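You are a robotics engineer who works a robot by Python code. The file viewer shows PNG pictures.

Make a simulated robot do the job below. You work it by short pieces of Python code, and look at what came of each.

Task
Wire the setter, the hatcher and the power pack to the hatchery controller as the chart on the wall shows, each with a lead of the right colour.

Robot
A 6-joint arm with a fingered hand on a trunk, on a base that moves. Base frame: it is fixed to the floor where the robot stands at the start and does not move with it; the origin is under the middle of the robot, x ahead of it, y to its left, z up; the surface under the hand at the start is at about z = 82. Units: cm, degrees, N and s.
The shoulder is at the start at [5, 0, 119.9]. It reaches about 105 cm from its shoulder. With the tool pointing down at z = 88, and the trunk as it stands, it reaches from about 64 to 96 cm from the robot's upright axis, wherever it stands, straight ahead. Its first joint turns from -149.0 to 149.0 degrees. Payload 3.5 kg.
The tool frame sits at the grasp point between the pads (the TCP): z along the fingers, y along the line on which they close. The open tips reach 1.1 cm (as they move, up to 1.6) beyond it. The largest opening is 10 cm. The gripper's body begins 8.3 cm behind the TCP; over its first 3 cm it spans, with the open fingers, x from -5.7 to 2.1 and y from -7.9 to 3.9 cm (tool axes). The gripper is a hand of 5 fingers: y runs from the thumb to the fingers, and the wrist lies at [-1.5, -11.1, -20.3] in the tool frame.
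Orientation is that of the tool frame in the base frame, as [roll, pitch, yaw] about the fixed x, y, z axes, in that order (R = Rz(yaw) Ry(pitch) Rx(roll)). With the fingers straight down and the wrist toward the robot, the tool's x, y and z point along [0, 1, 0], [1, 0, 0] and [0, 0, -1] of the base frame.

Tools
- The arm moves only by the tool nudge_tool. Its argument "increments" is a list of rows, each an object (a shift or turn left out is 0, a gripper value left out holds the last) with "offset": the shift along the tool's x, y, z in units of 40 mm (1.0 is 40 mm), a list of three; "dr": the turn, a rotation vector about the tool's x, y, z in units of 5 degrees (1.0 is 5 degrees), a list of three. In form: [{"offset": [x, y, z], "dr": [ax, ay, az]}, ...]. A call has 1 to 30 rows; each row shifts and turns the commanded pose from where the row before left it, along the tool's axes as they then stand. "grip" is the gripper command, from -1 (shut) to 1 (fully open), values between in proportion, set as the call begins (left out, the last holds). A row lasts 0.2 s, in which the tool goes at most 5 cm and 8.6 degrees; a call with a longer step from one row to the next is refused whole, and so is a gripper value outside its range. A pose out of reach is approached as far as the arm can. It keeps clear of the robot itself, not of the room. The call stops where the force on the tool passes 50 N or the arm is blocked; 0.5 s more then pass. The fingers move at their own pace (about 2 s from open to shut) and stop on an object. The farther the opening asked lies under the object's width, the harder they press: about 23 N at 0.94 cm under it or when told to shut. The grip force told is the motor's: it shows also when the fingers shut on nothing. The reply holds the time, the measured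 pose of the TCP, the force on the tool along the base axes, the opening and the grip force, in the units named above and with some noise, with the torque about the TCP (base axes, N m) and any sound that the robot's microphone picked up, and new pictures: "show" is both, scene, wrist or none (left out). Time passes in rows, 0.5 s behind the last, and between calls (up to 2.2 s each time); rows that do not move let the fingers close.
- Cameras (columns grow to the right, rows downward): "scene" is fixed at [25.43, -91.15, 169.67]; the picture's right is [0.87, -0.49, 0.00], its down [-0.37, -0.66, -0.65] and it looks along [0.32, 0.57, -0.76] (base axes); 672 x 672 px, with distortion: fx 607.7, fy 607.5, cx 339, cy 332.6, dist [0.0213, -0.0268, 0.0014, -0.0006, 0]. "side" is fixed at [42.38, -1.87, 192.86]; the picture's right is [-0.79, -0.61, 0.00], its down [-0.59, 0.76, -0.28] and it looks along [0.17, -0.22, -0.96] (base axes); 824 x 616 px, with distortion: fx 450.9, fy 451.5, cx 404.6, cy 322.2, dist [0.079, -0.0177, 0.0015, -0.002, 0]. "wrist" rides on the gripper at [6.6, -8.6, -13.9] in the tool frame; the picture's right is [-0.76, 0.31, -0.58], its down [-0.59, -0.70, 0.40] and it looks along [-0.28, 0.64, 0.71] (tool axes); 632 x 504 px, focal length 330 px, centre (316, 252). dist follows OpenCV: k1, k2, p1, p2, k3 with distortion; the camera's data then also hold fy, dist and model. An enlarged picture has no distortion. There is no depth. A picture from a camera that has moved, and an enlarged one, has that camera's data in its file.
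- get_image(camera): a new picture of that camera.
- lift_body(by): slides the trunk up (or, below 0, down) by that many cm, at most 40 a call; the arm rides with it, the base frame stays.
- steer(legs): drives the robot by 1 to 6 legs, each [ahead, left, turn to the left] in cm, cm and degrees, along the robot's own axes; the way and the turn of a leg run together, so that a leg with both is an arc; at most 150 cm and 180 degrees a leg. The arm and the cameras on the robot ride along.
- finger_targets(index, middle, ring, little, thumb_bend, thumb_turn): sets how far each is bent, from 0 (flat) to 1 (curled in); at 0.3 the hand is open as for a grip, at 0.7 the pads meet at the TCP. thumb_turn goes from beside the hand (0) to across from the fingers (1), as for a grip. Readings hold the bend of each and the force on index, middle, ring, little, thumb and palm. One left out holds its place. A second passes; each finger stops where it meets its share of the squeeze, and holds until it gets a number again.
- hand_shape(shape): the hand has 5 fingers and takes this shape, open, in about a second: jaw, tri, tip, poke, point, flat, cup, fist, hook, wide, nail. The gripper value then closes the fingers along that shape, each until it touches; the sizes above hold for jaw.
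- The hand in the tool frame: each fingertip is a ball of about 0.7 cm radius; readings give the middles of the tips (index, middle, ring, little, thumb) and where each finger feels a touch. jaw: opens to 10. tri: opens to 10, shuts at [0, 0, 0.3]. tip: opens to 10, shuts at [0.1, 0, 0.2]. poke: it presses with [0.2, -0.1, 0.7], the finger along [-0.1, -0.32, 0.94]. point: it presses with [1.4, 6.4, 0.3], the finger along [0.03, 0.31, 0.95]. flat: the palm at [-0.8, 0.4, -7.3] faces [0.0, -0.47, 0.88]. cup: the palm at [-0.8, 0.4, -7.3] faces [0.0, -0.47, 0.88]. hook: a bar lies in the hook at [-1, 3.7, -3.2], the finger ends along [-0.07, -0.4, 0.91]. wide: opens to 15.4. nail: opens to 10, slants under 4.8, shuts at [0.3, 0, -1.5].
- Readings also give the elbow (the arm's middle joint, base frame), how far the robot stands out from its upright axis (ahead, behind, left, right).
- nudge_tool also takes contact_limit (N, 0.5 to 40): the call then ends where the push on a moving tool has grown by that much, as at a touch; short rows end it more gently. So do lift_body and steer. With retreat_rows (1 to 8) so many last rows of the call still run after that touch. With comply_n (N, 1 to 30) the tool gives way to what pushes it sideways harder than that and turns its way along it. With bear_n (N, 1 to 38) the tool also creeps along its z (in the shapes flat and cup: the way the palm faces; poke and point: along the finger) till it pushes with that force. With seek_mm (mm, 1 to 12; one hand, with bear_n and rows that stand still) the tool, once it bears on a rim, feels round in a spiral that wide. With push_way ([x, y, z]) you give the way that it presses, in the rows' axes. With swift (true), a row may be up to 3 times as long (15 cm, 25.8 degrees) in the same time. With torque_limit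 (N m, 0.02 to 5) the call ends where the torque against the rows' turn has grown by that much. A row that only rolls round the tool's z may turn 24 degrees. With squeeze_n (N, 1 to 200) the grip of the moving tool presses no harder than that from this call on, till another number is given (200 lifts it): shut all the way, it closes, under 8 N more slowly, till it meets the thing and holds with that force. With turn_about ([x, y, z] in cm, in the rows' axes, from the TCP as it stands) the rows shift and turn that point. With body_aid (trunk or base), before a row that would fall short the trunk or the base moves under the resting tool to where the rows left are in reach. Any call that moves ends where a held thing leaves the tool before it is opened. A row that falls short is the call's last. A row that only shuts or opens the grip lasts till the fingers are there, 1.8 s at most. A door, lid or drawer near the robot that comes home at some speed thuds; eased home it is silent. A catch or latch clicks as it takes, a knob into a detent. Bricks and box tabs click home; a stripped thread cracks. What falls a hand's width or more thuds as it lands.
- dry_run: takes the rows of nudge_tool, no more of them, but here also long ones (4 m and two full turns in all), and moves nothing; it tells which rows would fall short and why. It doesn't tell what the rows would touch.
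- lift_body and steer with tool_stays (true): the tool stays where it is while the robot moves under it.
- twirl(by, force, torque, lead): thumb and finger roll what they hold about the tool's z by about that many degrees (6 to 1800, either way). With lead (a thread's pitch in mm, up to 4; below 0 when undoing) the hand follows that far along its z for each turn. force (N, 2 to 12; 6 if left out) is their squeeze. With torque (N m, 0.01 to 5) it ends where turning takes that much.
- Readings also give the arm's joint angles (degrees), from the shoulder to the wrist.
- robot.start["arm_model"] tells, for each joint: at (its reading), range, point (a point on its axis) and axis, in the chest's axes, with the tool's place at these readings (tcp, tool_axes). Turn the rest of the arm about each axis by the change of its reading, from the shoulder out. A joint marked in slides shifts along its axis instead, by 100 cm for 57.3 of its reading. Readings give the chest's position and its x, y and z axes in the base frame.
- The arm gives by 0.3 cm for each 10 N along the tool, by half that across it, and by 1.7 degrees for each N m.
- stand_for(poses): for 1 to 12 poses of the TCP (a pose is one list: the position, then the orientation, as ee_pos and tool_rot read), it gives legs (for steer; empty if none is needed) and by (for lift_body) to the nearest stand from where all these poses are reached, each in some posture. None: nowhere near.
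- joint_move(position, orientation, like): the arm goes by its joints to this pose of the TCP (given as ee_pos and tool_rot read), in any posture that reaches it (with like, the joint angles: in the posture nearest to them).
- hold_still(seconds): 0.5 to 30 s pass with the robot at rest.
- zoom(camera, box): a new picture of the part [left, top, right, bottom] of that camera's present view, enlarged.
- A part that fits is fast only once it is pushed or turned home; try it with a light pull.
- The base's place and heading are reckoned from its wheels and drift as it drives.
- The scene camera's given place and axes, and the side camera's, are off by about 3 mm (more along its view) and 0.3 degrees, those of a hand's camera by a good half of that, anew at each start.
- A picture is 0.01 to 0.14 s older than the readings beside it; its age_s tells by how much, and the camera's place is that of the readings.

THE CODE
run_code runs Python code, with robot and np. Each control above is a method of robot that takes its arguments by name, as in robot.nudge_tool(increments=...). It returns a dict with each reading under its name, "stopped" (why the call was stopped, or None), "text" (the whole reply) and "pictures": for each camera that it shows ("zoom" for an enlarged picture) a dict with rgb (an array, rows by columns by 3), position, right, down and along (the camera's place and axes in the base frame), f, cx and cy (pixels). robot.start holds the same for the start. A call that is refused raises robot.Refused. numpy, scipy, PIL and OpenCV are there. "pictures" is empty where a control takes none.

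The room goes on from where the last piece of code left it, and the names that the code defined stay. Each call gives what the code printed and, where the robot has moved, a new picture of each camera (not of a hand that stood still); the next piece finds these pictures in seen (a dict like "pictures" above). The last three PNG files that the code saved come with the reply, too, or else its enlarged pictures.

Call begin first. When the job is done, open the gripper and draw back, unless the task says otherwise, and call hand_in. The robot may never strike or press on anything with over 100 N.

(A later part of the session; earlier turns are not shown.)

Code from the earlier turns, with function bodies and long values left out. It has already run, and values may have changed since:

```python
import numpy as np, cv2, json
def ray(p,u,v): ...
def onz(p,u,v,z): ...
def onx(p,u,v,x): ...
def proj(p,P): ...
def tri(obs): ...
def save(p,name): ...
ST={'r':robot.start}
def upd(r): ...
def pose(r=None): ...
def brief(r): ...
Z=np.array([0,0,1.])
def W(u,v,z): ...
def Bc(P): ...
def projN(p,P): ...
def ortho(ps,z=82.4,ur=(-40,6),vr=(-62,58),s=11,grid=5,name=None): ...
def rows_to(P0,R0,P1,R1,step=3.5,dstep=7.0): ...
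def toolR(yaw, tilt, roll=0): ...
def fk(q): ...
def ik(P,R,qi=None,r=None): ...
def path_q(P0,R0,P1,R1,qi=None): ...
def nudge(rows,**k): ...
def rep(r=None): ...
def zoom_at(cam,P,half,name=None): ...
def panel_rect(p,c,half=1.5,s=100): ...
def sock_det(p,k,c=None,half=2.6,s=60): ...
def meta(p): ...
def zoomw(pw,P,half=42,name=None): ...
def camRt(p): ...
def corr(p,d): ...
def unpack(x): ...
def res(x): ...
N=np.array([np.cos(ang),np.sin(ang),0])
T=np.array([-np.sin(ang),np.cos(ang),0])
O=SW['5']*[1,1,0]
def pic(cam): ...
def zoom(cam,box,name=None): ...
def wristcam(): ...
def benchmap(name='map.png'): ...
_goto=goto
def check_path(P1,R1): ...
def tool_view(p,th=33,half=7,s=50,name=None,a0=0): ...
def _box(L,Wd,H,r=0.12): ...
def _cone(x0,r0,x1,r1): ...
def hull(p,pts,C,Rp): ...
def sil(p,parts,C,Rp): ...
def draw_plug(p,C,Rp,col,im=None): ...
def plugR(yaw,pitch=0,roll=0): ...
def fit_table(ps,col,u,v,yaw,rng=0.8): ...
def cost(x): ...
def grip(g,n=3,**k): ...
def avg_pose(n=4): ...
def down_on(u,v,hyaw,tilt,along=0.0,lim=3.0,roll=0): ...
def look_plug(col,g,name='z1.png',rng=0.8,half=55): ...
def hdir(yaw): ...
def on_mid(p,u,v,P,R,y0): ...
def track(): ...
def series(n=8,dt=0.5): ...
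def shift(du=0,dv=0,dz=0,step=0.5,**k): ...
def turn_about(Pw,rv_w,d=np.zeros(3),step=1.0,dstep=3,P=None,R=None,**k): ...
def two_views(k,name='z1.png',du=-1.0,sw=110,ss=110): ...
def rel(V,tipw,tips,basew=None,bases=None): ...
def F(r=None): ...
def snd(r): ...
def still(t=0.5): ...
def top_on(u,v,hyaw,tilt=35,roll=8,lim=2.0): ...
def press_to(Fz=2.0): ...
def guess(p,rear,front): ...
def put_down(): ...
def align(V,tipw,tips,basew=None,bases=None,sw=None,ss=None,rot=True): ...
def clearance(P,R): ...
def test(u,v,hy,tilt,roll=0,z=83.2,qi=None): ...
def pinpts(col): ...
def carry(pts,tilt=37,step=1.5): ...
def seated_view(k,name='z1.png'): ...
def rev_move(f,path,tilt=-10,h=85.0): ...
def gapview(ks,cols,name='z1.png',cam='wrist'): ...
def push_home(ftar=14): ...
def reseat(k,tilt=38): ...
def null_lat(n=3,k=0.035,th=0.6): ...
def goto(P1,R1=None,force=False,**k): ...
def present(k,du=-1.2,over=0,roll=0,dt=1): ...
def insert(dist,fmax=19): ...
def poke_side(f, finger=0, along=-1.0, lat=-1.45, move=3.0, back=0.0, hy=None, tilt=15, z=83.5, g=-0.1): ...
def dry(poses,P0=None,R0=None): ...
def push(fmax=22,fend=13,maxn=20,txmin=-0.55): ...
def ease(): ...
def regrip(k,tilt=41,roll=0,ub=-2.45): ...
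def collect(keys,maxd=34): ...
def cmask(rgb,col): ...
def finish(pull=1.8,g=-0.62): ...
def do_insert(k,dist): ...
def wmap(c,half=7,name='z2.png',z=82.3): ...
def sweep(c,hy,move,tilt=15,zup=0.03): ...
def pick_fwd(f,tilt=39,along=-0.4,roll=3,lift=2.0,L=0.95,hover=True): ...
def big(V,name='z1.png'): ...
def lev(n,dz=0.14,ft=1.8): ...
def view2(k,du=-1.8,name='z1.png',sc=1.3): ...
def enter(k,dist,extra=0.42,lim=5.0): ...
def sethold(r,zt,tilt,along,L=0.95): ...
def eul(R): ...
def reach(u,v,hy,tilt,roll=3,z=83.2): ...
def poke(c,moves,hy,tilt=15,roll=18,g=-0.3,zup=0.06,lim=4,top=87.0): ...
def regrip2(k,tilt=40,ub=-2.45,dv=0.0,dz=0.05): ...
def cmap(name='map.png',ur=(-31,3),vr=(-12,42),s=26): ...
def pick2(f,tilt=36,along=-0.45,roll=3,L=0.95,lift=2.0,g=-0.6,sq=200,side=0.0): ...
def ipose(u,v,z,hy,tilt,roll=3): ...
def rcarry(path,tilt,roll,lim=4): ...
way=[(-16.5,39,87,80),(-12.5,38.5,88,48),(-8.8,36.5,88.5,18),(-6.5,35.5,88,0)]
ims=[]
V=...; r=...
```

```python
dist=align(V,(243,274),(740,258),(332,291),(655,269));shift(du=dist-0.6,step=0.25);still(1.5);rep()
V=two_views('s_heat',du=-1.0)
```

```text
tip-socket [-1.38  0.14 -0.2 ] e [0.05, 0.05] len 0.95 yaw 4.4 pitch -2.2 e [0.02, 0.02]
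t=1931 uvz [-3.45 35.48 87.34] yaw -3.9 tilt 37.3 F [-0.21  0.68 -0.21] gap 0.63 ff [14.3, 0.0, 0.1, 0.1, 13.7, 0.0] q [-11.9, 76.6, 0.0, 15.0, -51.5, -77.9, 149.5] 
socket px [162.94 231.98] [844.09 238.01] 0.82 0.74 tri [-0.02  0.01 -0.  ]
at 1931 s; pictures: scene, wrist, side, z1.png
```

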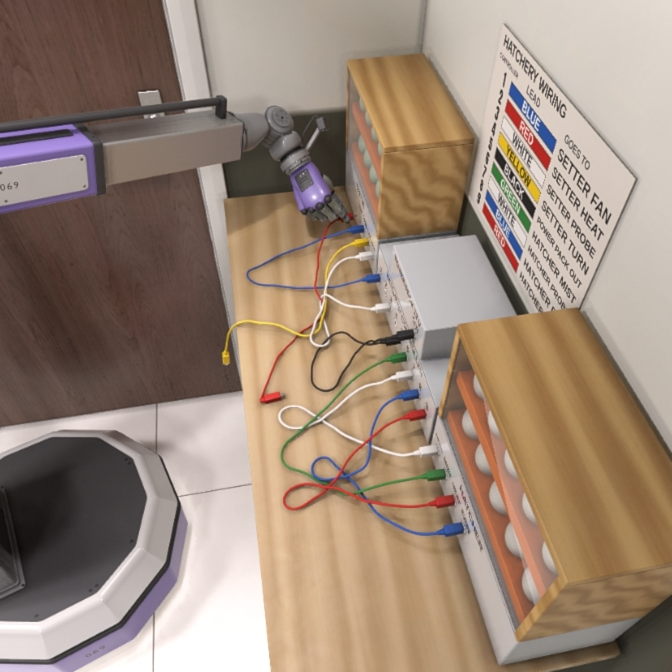

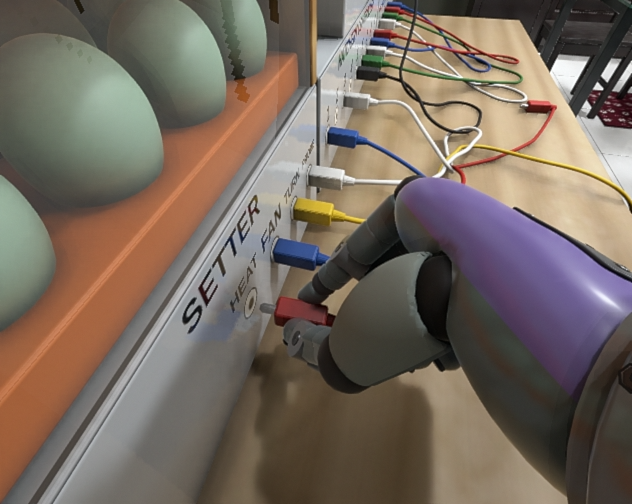

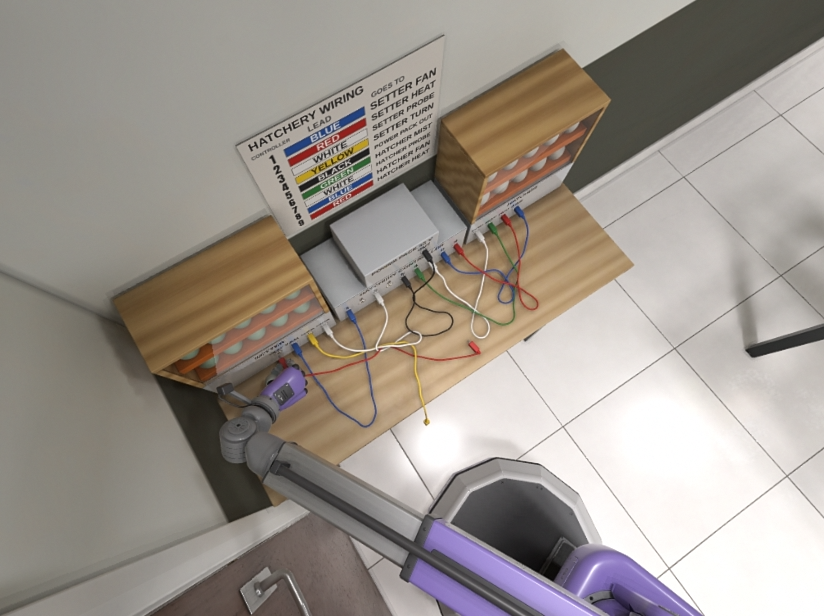

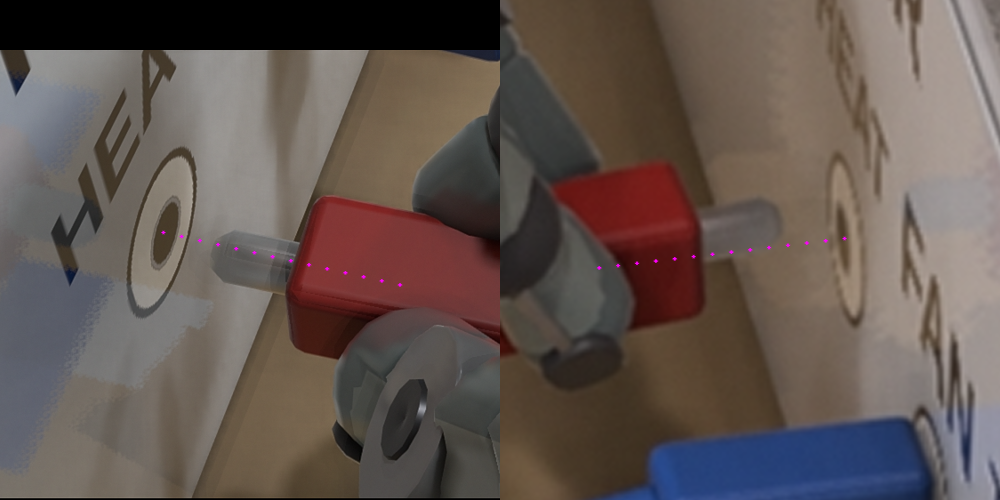

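```python
dist=align(V,(211,254),(783,222),(302,269),(697,236),rot=False);still()
V=two_views('s_heat',du=-1.0,name='z2.png')
print(dist)
```

```text
tip-socket [-0.62  0.21  0.14] e [0.03, 0.03] len 0.95 yaw 3.8 pitch 0.1 e [0.05, 0.05]
socket px [156.92 228.81] [844.28 239.34] 0.81 0.75 tri [ 0.02 -0.    0.  ]
0.6203014898824428
at 1933 s; pictures: scene, wrist, side, z2.png
```

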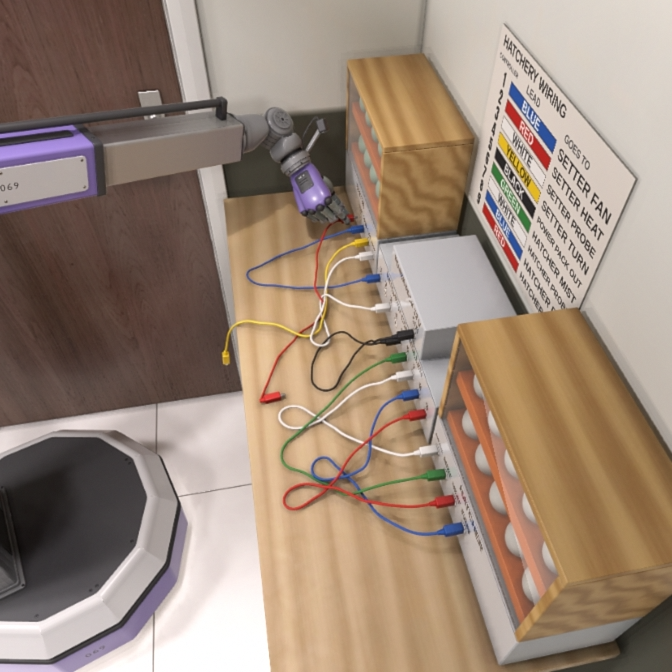

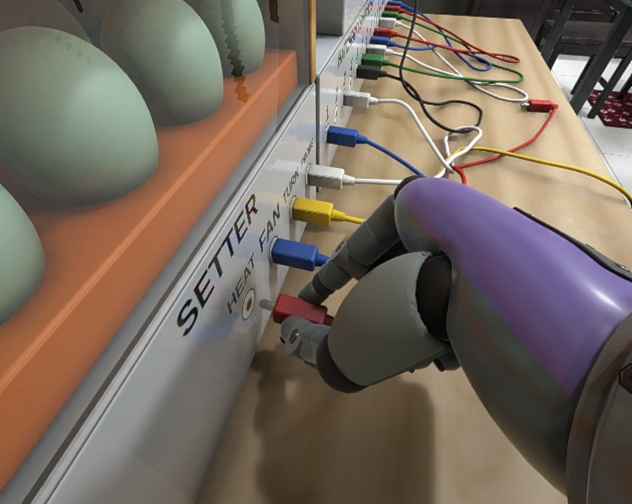

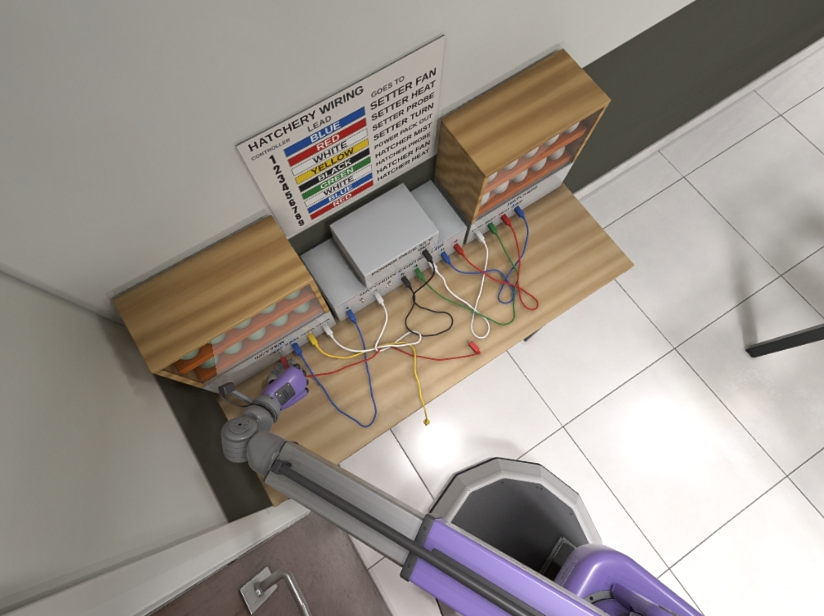

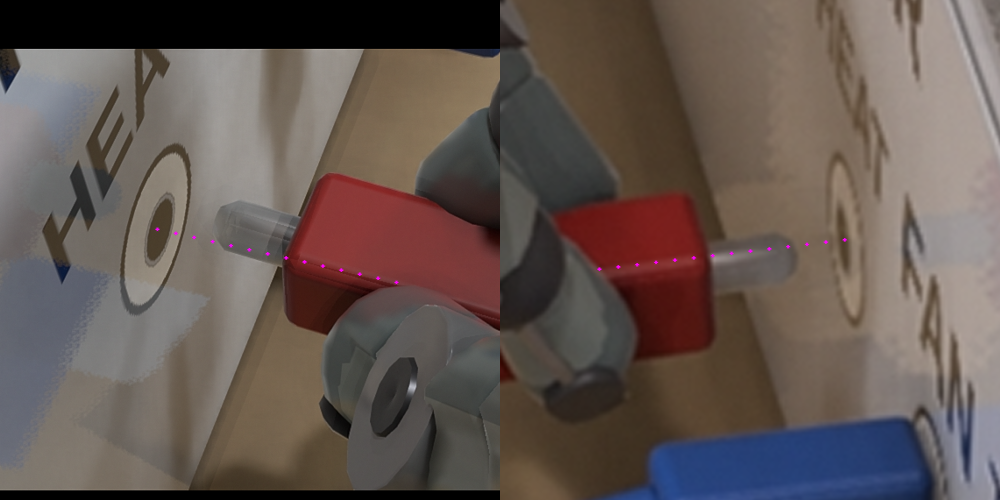

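```python
d,t,yp=rel(V,(215,220),(798,256),(303,245),(705,266))
shift(du=0.2,dv=-d[1]*0.85,dz=-d[2],step=0.15);still()
e=enter('s_heat',-d[0]-0.2,extra=0.38,lim=4.0);V=view2('s_heat',du=-1.3,sc=1.0)
```

```text
tip-socket [-0.55 -0.23  0.04] e [0.0, 0.0] len 0.98 yaw -2.9 pitch 1.6 e [0.0, 0.0]
entry: in by 0.30 [-2.43 -1.41  0.2 ] None [0.16, 1.28, 0.3] [0.08, -0.91, 0.22]
socket px [131.73 223.61] [873.27 236.01] 0.66 0.43 tri [ 0.01 -0.01 -0.  ]
at 1939 s; pictures: scene, wrist, side, z1.png
```

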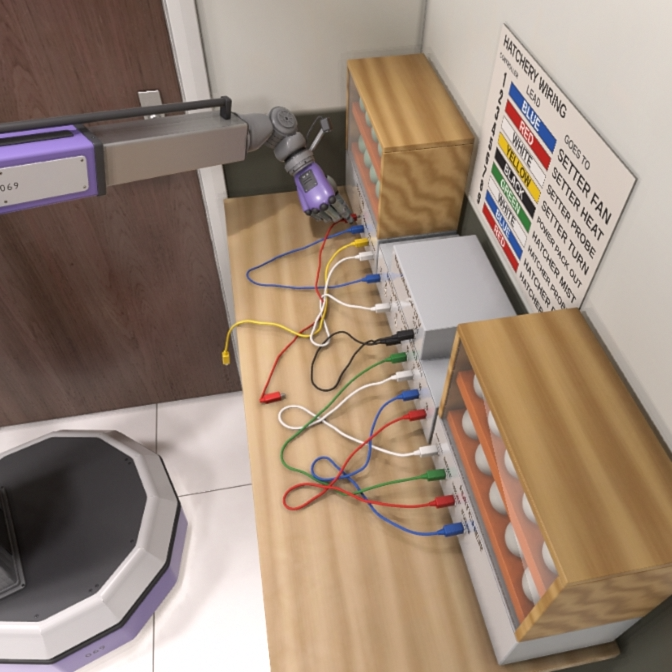

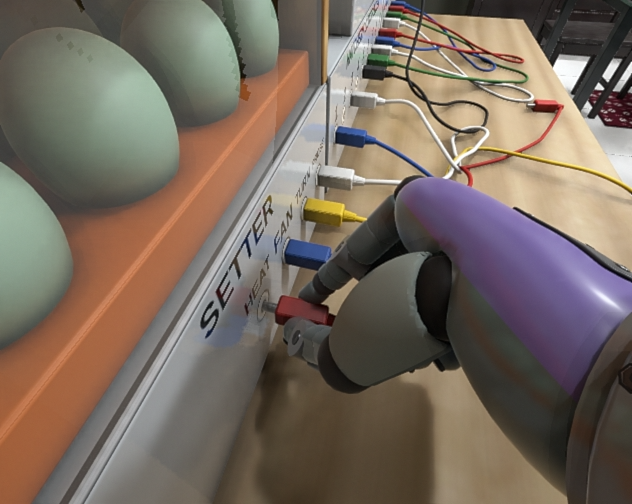

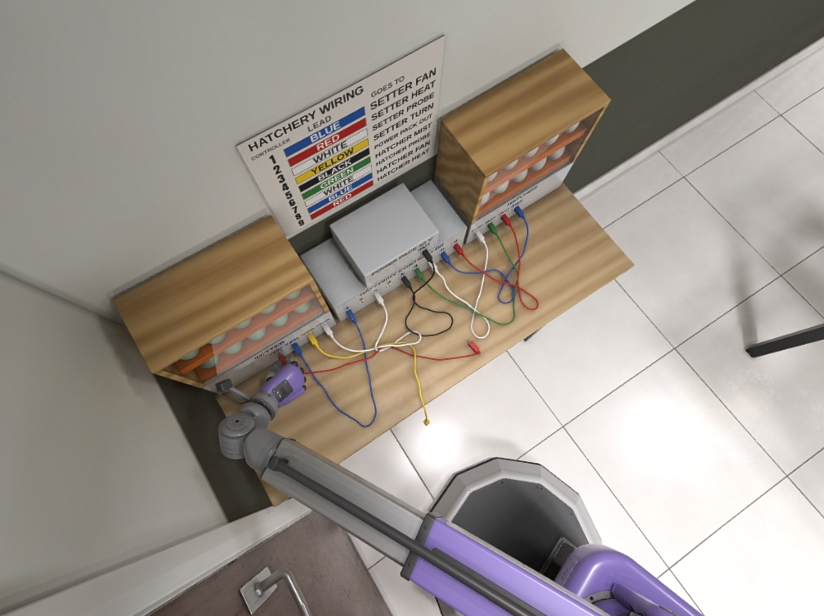

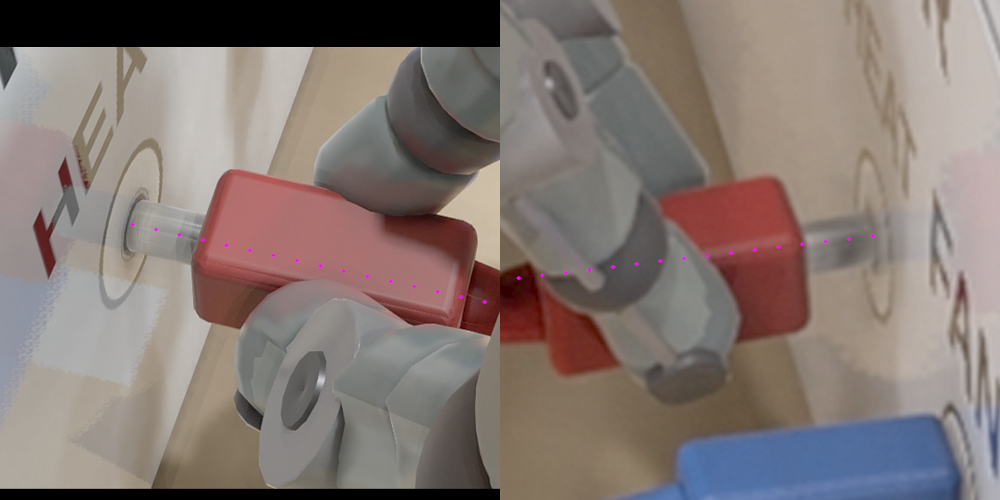

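```python
shift(du=0.1,step=0.1)
r=grip(-1,n=3,squeeze_n=200);still();rep()
ok=push(fmax=17,txmin=-0.6);print(ok);rep();V=view2('s_heat',du=-1.3,sc=1.0)
```

```text
t=1940 uvz [-2.48 35.51 87.07] yaw -3.9 tilt 37.3 F [-3.16 -0.64  0.03] gap 0.65 ff [24.0, 0.0, 0.1, 0.1, 23.6, 0.0] q [-11.5, 76.6, 0.0, 15.5, -51.5, -77.6, 149.2] 
-2.51/-5.0/-0.06 | -2.30/-6.1/-0.06 | -2.35/-7.4/-0.04 | -2.11/-9.0/-0.15 | -1.99/-12.1/-0.15 | -1.81/-10.7/-0.15 | -1.61/-11.9/-0.09 ['heard: snap'] | -1.57/-14.6/-0.09 [-14.61   1.21  -0.17]
True
t=1950 uvz [-1.57 35.57 87.32] yaw -3.8 tilt 37.1 F [-14.61   1.21  -0.17] gap 0.72 ff [22.2, 0.0, 0.1, 0.0, 23.7, 0.0] q [-11.1, 76.9, 0.0, 16.0, -51.3, -77.6, 148.7] 
socket px [128.37 259.31] [874.23 237.03] 0.18 0.24 tri [ 0.02  0.26 -0.25]
at 1950 s; pictures: scene, wrist, side, z1.png
```

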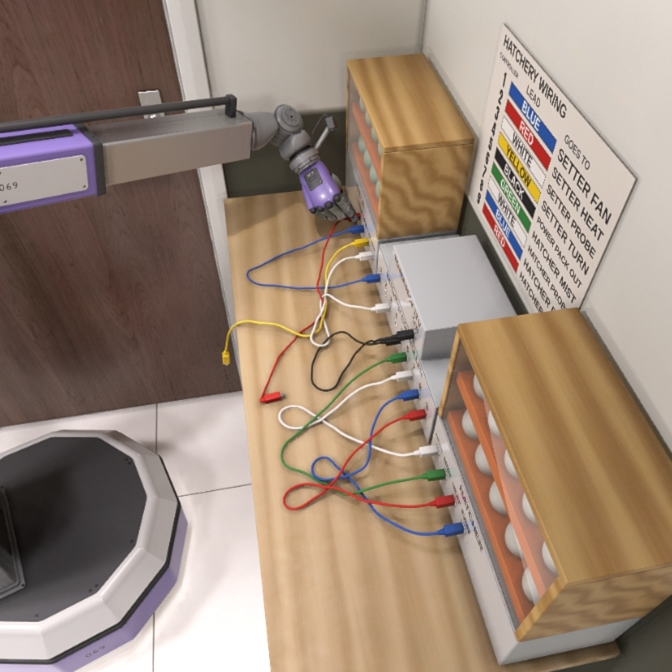

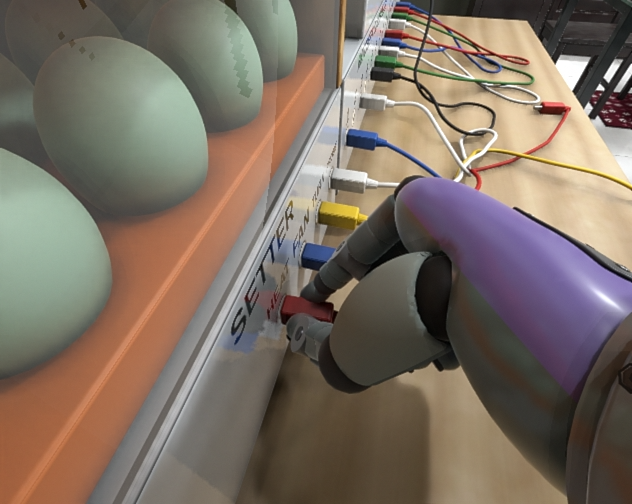

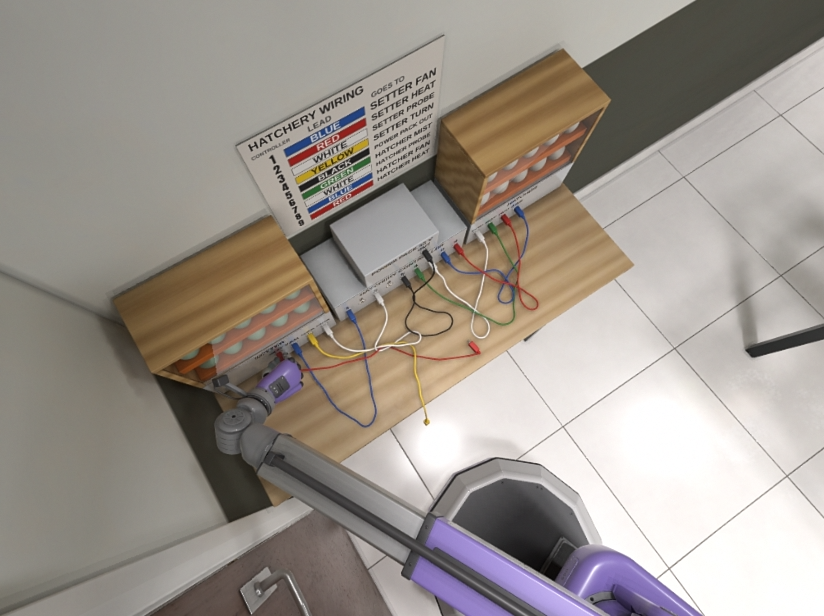

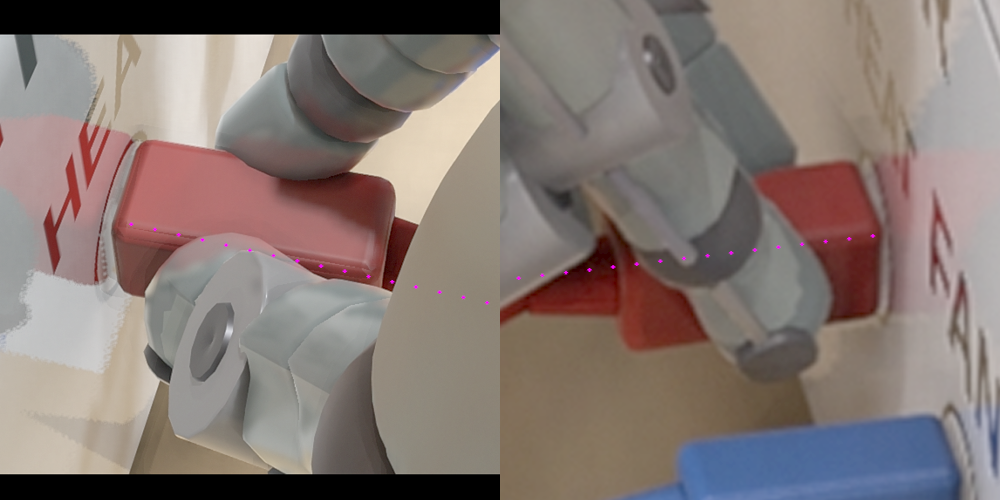

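```python
finish(pull=1.5)
way=[(W(-8,30,96),toolR(5,30)),(W(-10,5,104),toolR(25,20)),(W(-13,-28,102),toolR(40,20))]
print(dry(way))
for P,R in way: goto(P,R)
still()
ps=[pic('side')]+[zoom('side',b) for b in ([270,320,430,440],[345,275,495,387],[380,330,520,435])]
m=ortho(ps,z=82.4,ur=(-38,3),vr=(-14,40),s=24,grid=5,name='map.png')
pa=zoom_at('scene',W(-24,8,82.5),75);save(pa['rgb'],'z1.png')
pb=zoom('side',[375,325,505,435]);save(pb['rgb'],'z2.png')
```

```text
pull [(-1.62, -10.4), (-1.84, -2.6), (-1.9, 0.0), (-1.9, 1.4)]
rest F [ 2.08  2.31 -0.02]
[] [0.0, 0.1, 0.1, 0.0, 0.1, 0.0] 1.97
[0.0, 0.0, 0.0, 0.0, 0.0, 0.0] []
t=1962 uvz [-4.67 35.6  91.82] yaw -3.9 tilt 37.2 F [-0.23  0.14 -0.13] gap 2.37 ff [0.0, 0.1, 0.1, 0.0, 0.0, 0.1] q [-12.4, 79.8, 0.0, 14.0, -51.0, -80.3, 147.3] 
ok
at 1970 s; pictures: scene, wrist, side, map.png, z1.png, z2.png
```

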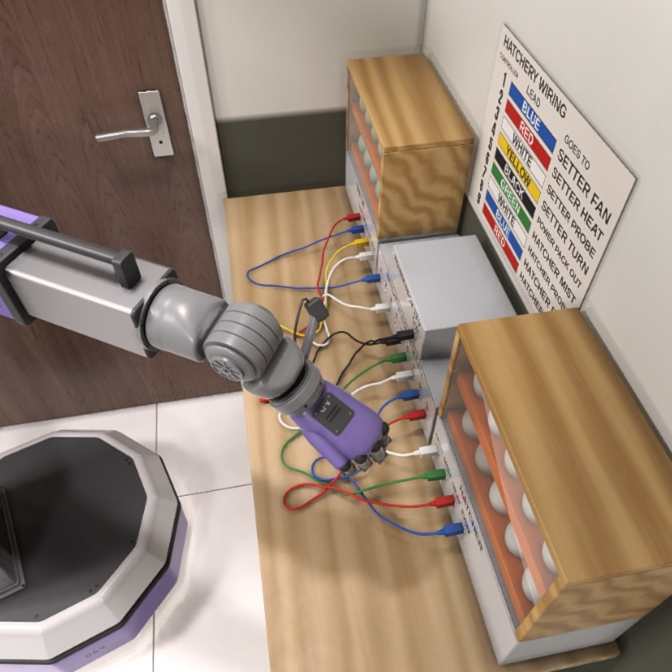

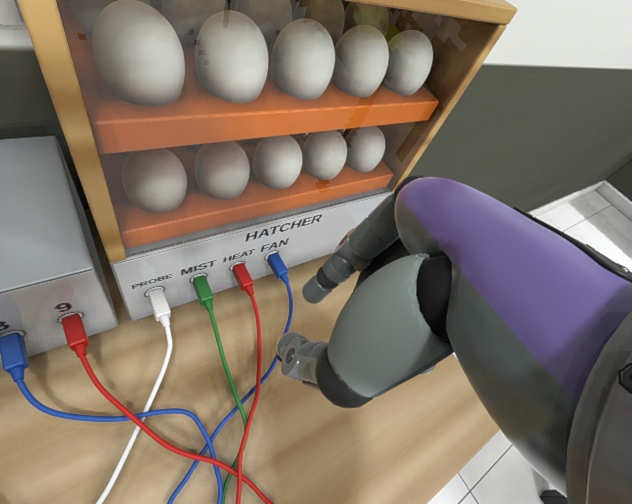

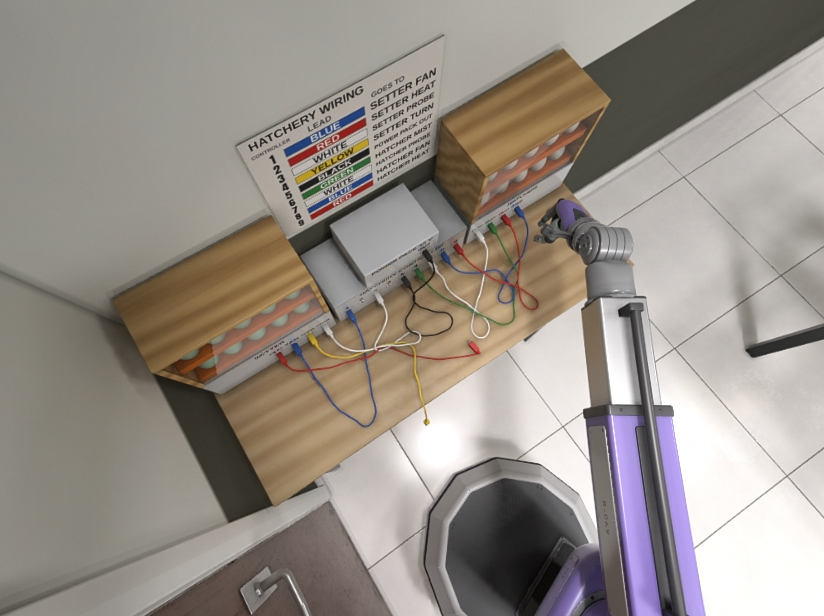

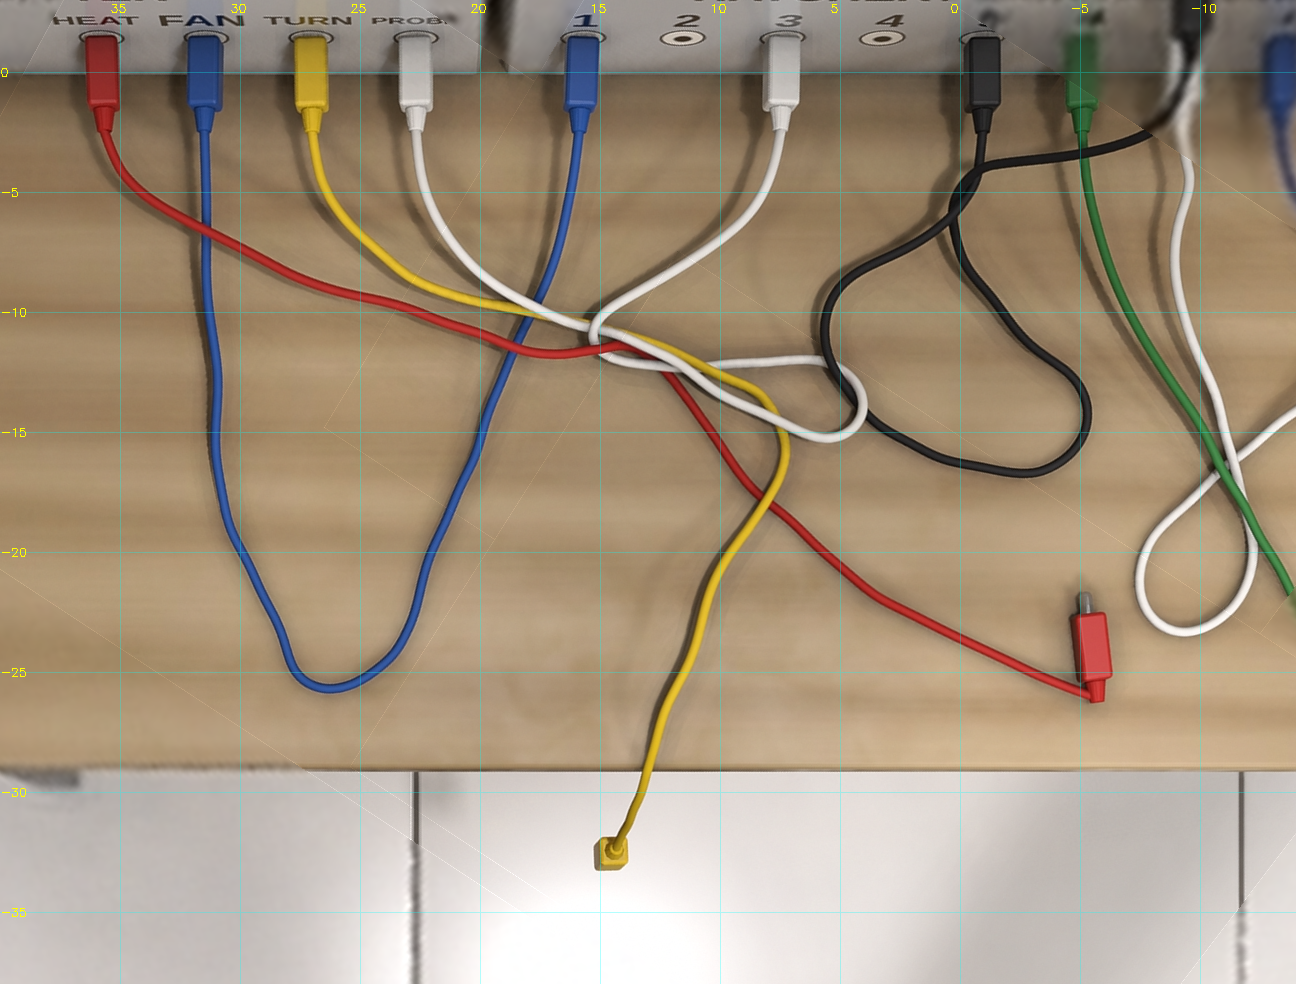

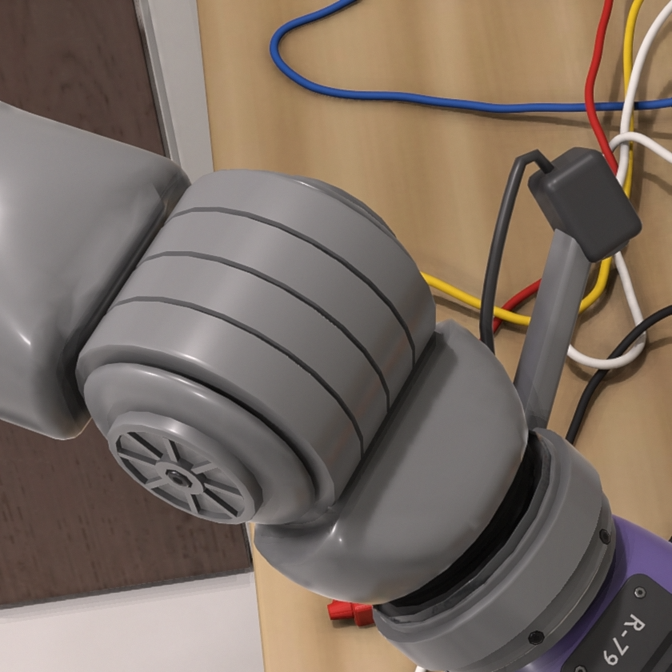

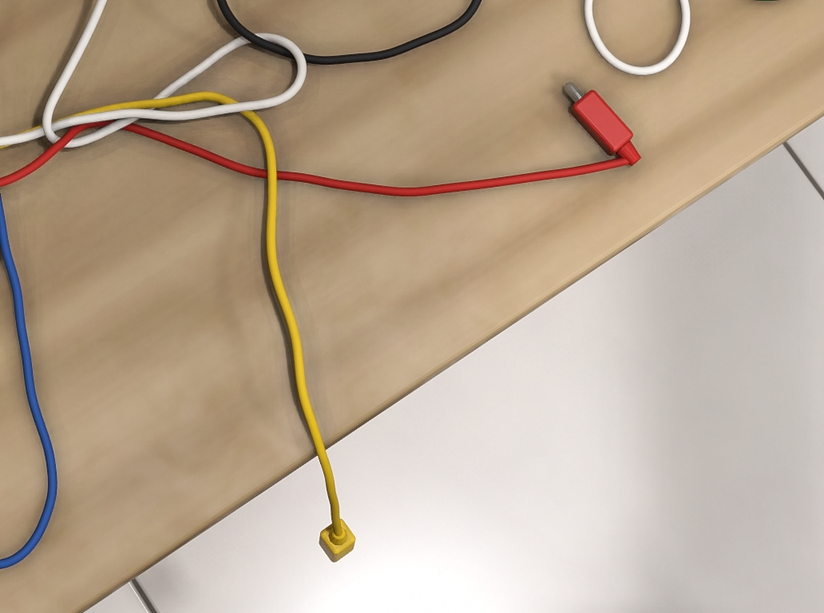

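```python
way=[(W(-14,-8,102),toolR(80,18)),(W(-20,6,92),toolR(135,12))]
print(dry(way+[(W(-27.3,12.6,88),toolR(150,10,3)),(W(-27.3,12.6,83.2),toolR(150,10,3))]))
for P,R in way: goto(P,R)
still()
pw=zoomw(wristcam(),W(-29,13,81),90);ps_=zoom_at('scene',W(-29,13,81),56)
save(np.hstack([cv2.resize(pw['rgb'],(632,504)),ps_['rgb'][84:588]]),'z1.png')
```

```text
ok
at 1975 s; pictures: scene, wrist, side, z1.png
```

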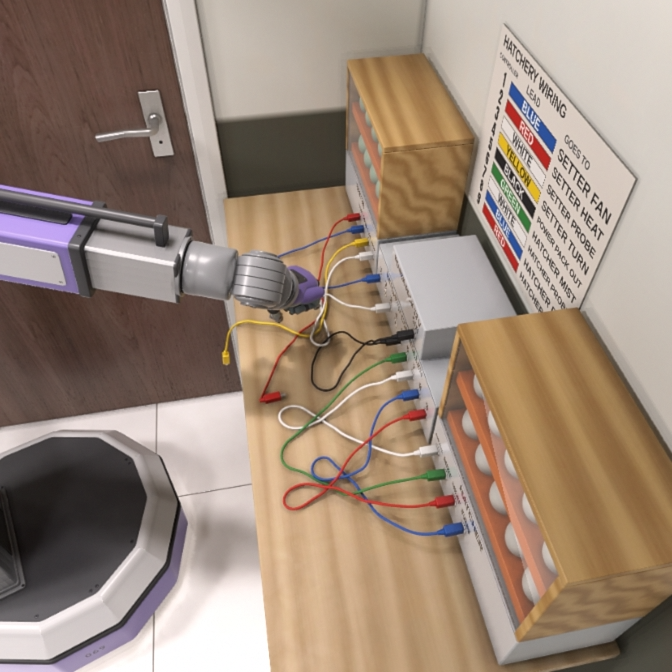

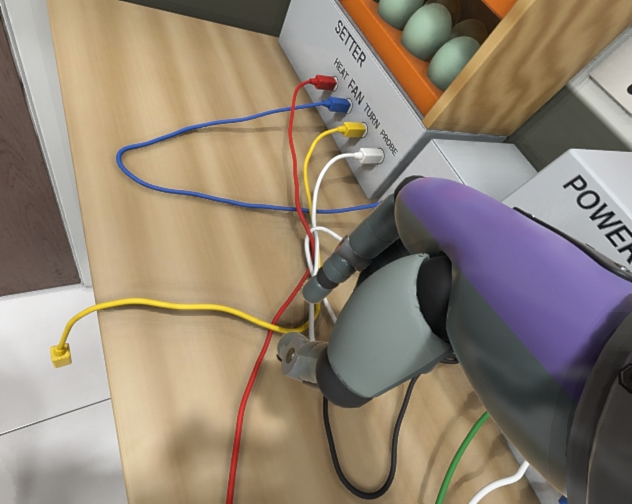

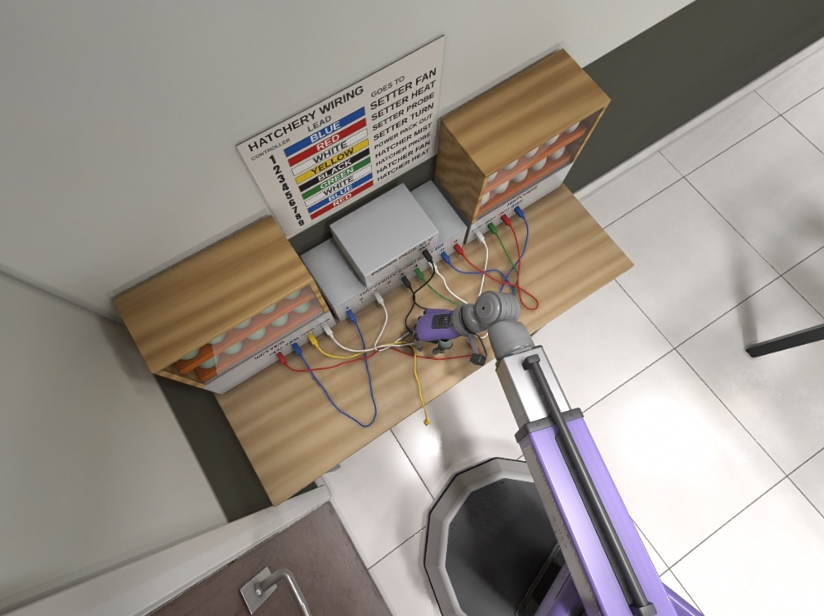

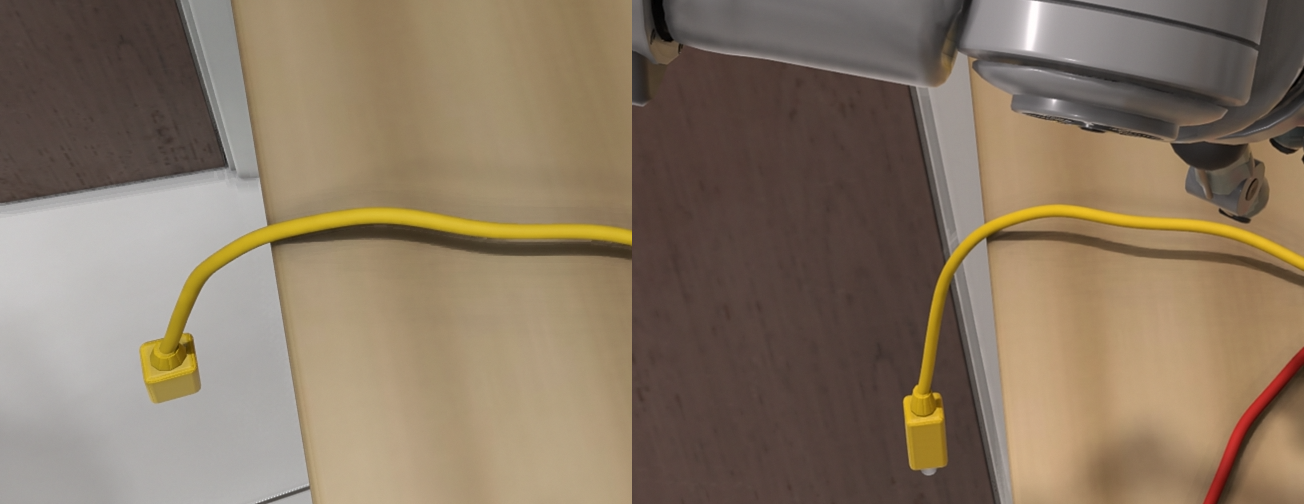

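```python
pb=zoom('side',[375,335,478,438])
def ymask(rgb):
    h=cv2.cvtColor(rgb,cv2.COLOR_RGB2HSV);return ((h[...,0]>18)&(h[...,0]<35)&(h[...,1]>165)&(h[...,2]>90)).astype(np.uint8)
views=[pw,ps_,pb];DT=[]
for q in views:
    m_=ymask(q['rgb']);DT.append(cv2.distanceTransform(m_,cv2.DIST_L2,5)-cv2.distanceTransform(1-m_,cv2.DIST_L2,5))
from scipy.ndimage import map_coordinates
for u in (-20,-22,-24,-25,-26,-27,-28,-29,-30,-31):
    vv,zz=np.meshgrid(np.arange(8,16,0.04),np.arange(78,86,0.04))
    Pp=O+u*N+vv[...,None]*T+zz[...,None]*Z;sc=0
    for q,dt in zip(views,DT):
        a,b=projN(q,Pp);s=q['f']/((W(u,12,82.5)-q['position'])@q['along']);sc=sc+map_coordinates(dt,[b,a],order=1,cval=-50)/s
    i=np.unravel_index(np.argmax(sc),sc.shape);print(u,round(vv[i],2),round(zz[i],2),round(float(sc[i])/3,2))
print('boot',Bc(tri([(pw,170,350),(ps_,924-632,388+84)])[0]),'tip',Bc(tri([(pw,174,388),(ps_,928-632,473+84)])[0]))
```

```text
-20 9.6 83.2 -0.34
-22 10.64 83.48 0.2
-24 11.2 83.52 0.19
-25 11.56 83.52 0.19
-26 12.08 83.44 0.19
-27 12.52 83.2 0.19
-28 12.76 82.84 0.18
-29 13.0 82.16 0.16
-30 13.2 80.88 0.13
-31 13.44 78.72 0.14
boot [-32.03  13.52  74.23] tip [-32.6   13.95  69.15]
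at 1975 s; pictures: 2801_zoom.png
```

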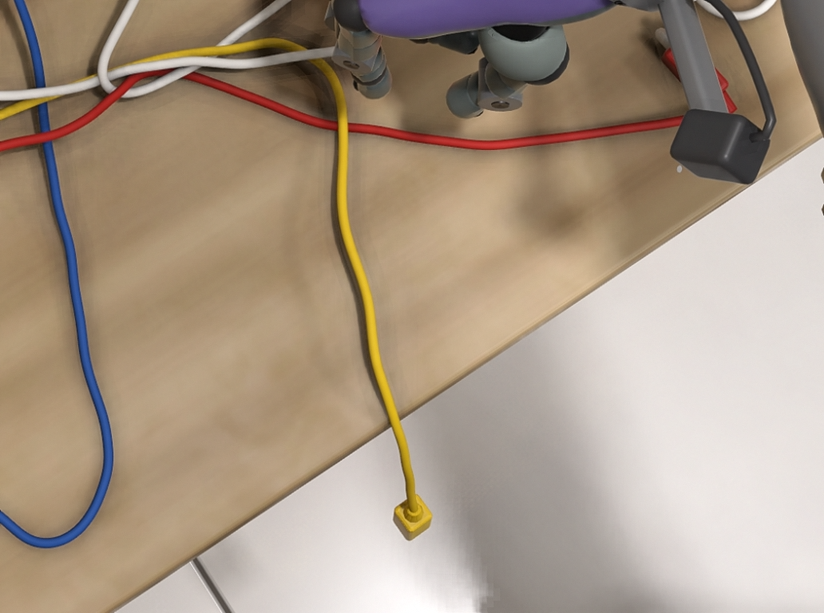

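```python
grip(-0.65,n=3)
R=toolR(153,10,3);off=R@np.array([0.08,0.0,0.3]);P=W(-27.2,12.58,83.15)-off
goto(P+Z*4.5,R,fix=1);goto(P+Z*1.6,R,step=0.7,fix=2)
r=_goto(P,R,step=0.2,contact_limit=2.5);still();P0,R0=avg_pose(2);print(Bc(P0+off),F())
r=grip(-1,n=8,squeeze_n=10);rep();print(r['fingertips'][0],r['fingertips'][4],r['touch'])
shift(dz=2.0,step=0.5);still();rep()
save(zoomw(wristcam(),pose()[0],70)['rgb'],'z1.png')
```

```text
[-27.29  12.49  83.04] [-0.02  0.11 -0.19]
t=1989 uvz [-27.17  12.45  83.32] yaw 152.9 tilt 10.3 F [-0.14 -0.    0.05] gap 0.01 ff [0.1, 0.0, 0.0, 0.0, 0.1, 0.0] q [29.1, 72.7, 0.0, 3.8, 36.8, -74.6, -80.5] 
Traceback (most recent call last):
  File "code190", line 5, in <module>
    r=grip(-1,n=8,squeeze_n=10);rep();print(r['fingertips'][0],r['fingertips'][4],r['touch'])
                                                                                  ~^^^^^^^^^
KeyError: 'touch'
at 1989 s; pictures: scene, wrist, side
```

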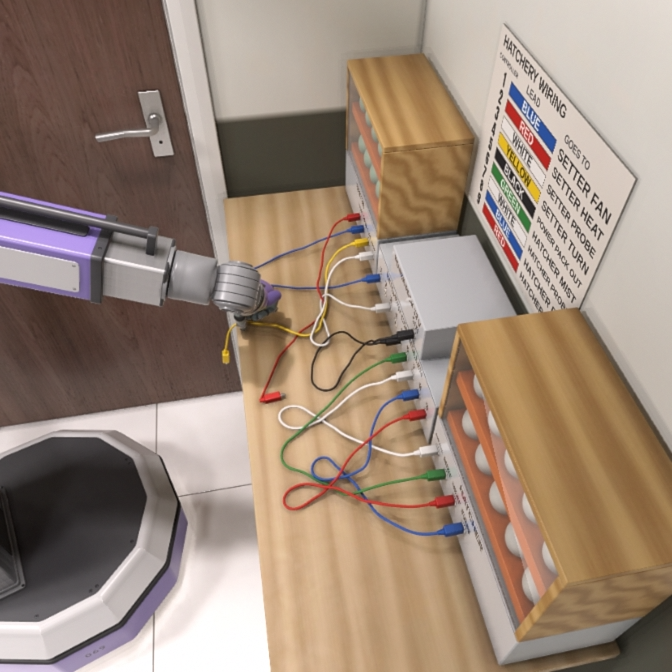

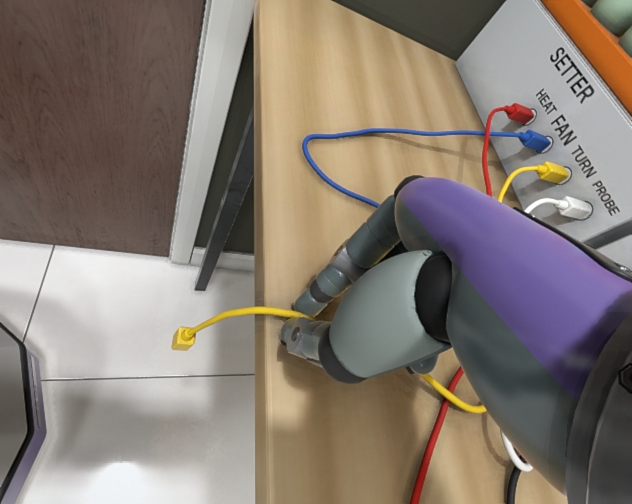

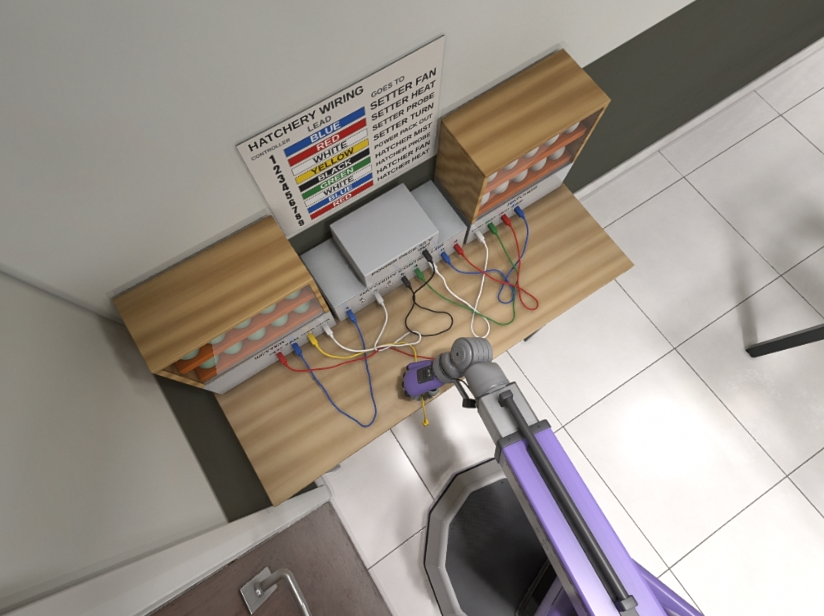

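```python
r=still();print(r['fingertips'],r.get('touch'))
a=zoomw(wristcam(),pose()[0],50)['rgb'];b=zoom_at('scene',pose()[0],56)['rgb'][84:588]
save(np.hstack([a,b]),'z1.png')
```

```text
[[1.17, 0.18, 0.15], [-0.86, -1.35, -3.67], [-2.32, -1.83, -4.59], [-3.09, -1.72, -5.45], [0.42, -0.82, 0.35]] None
at 1990 s; pictures: scene, wrist, side, z1.png
```

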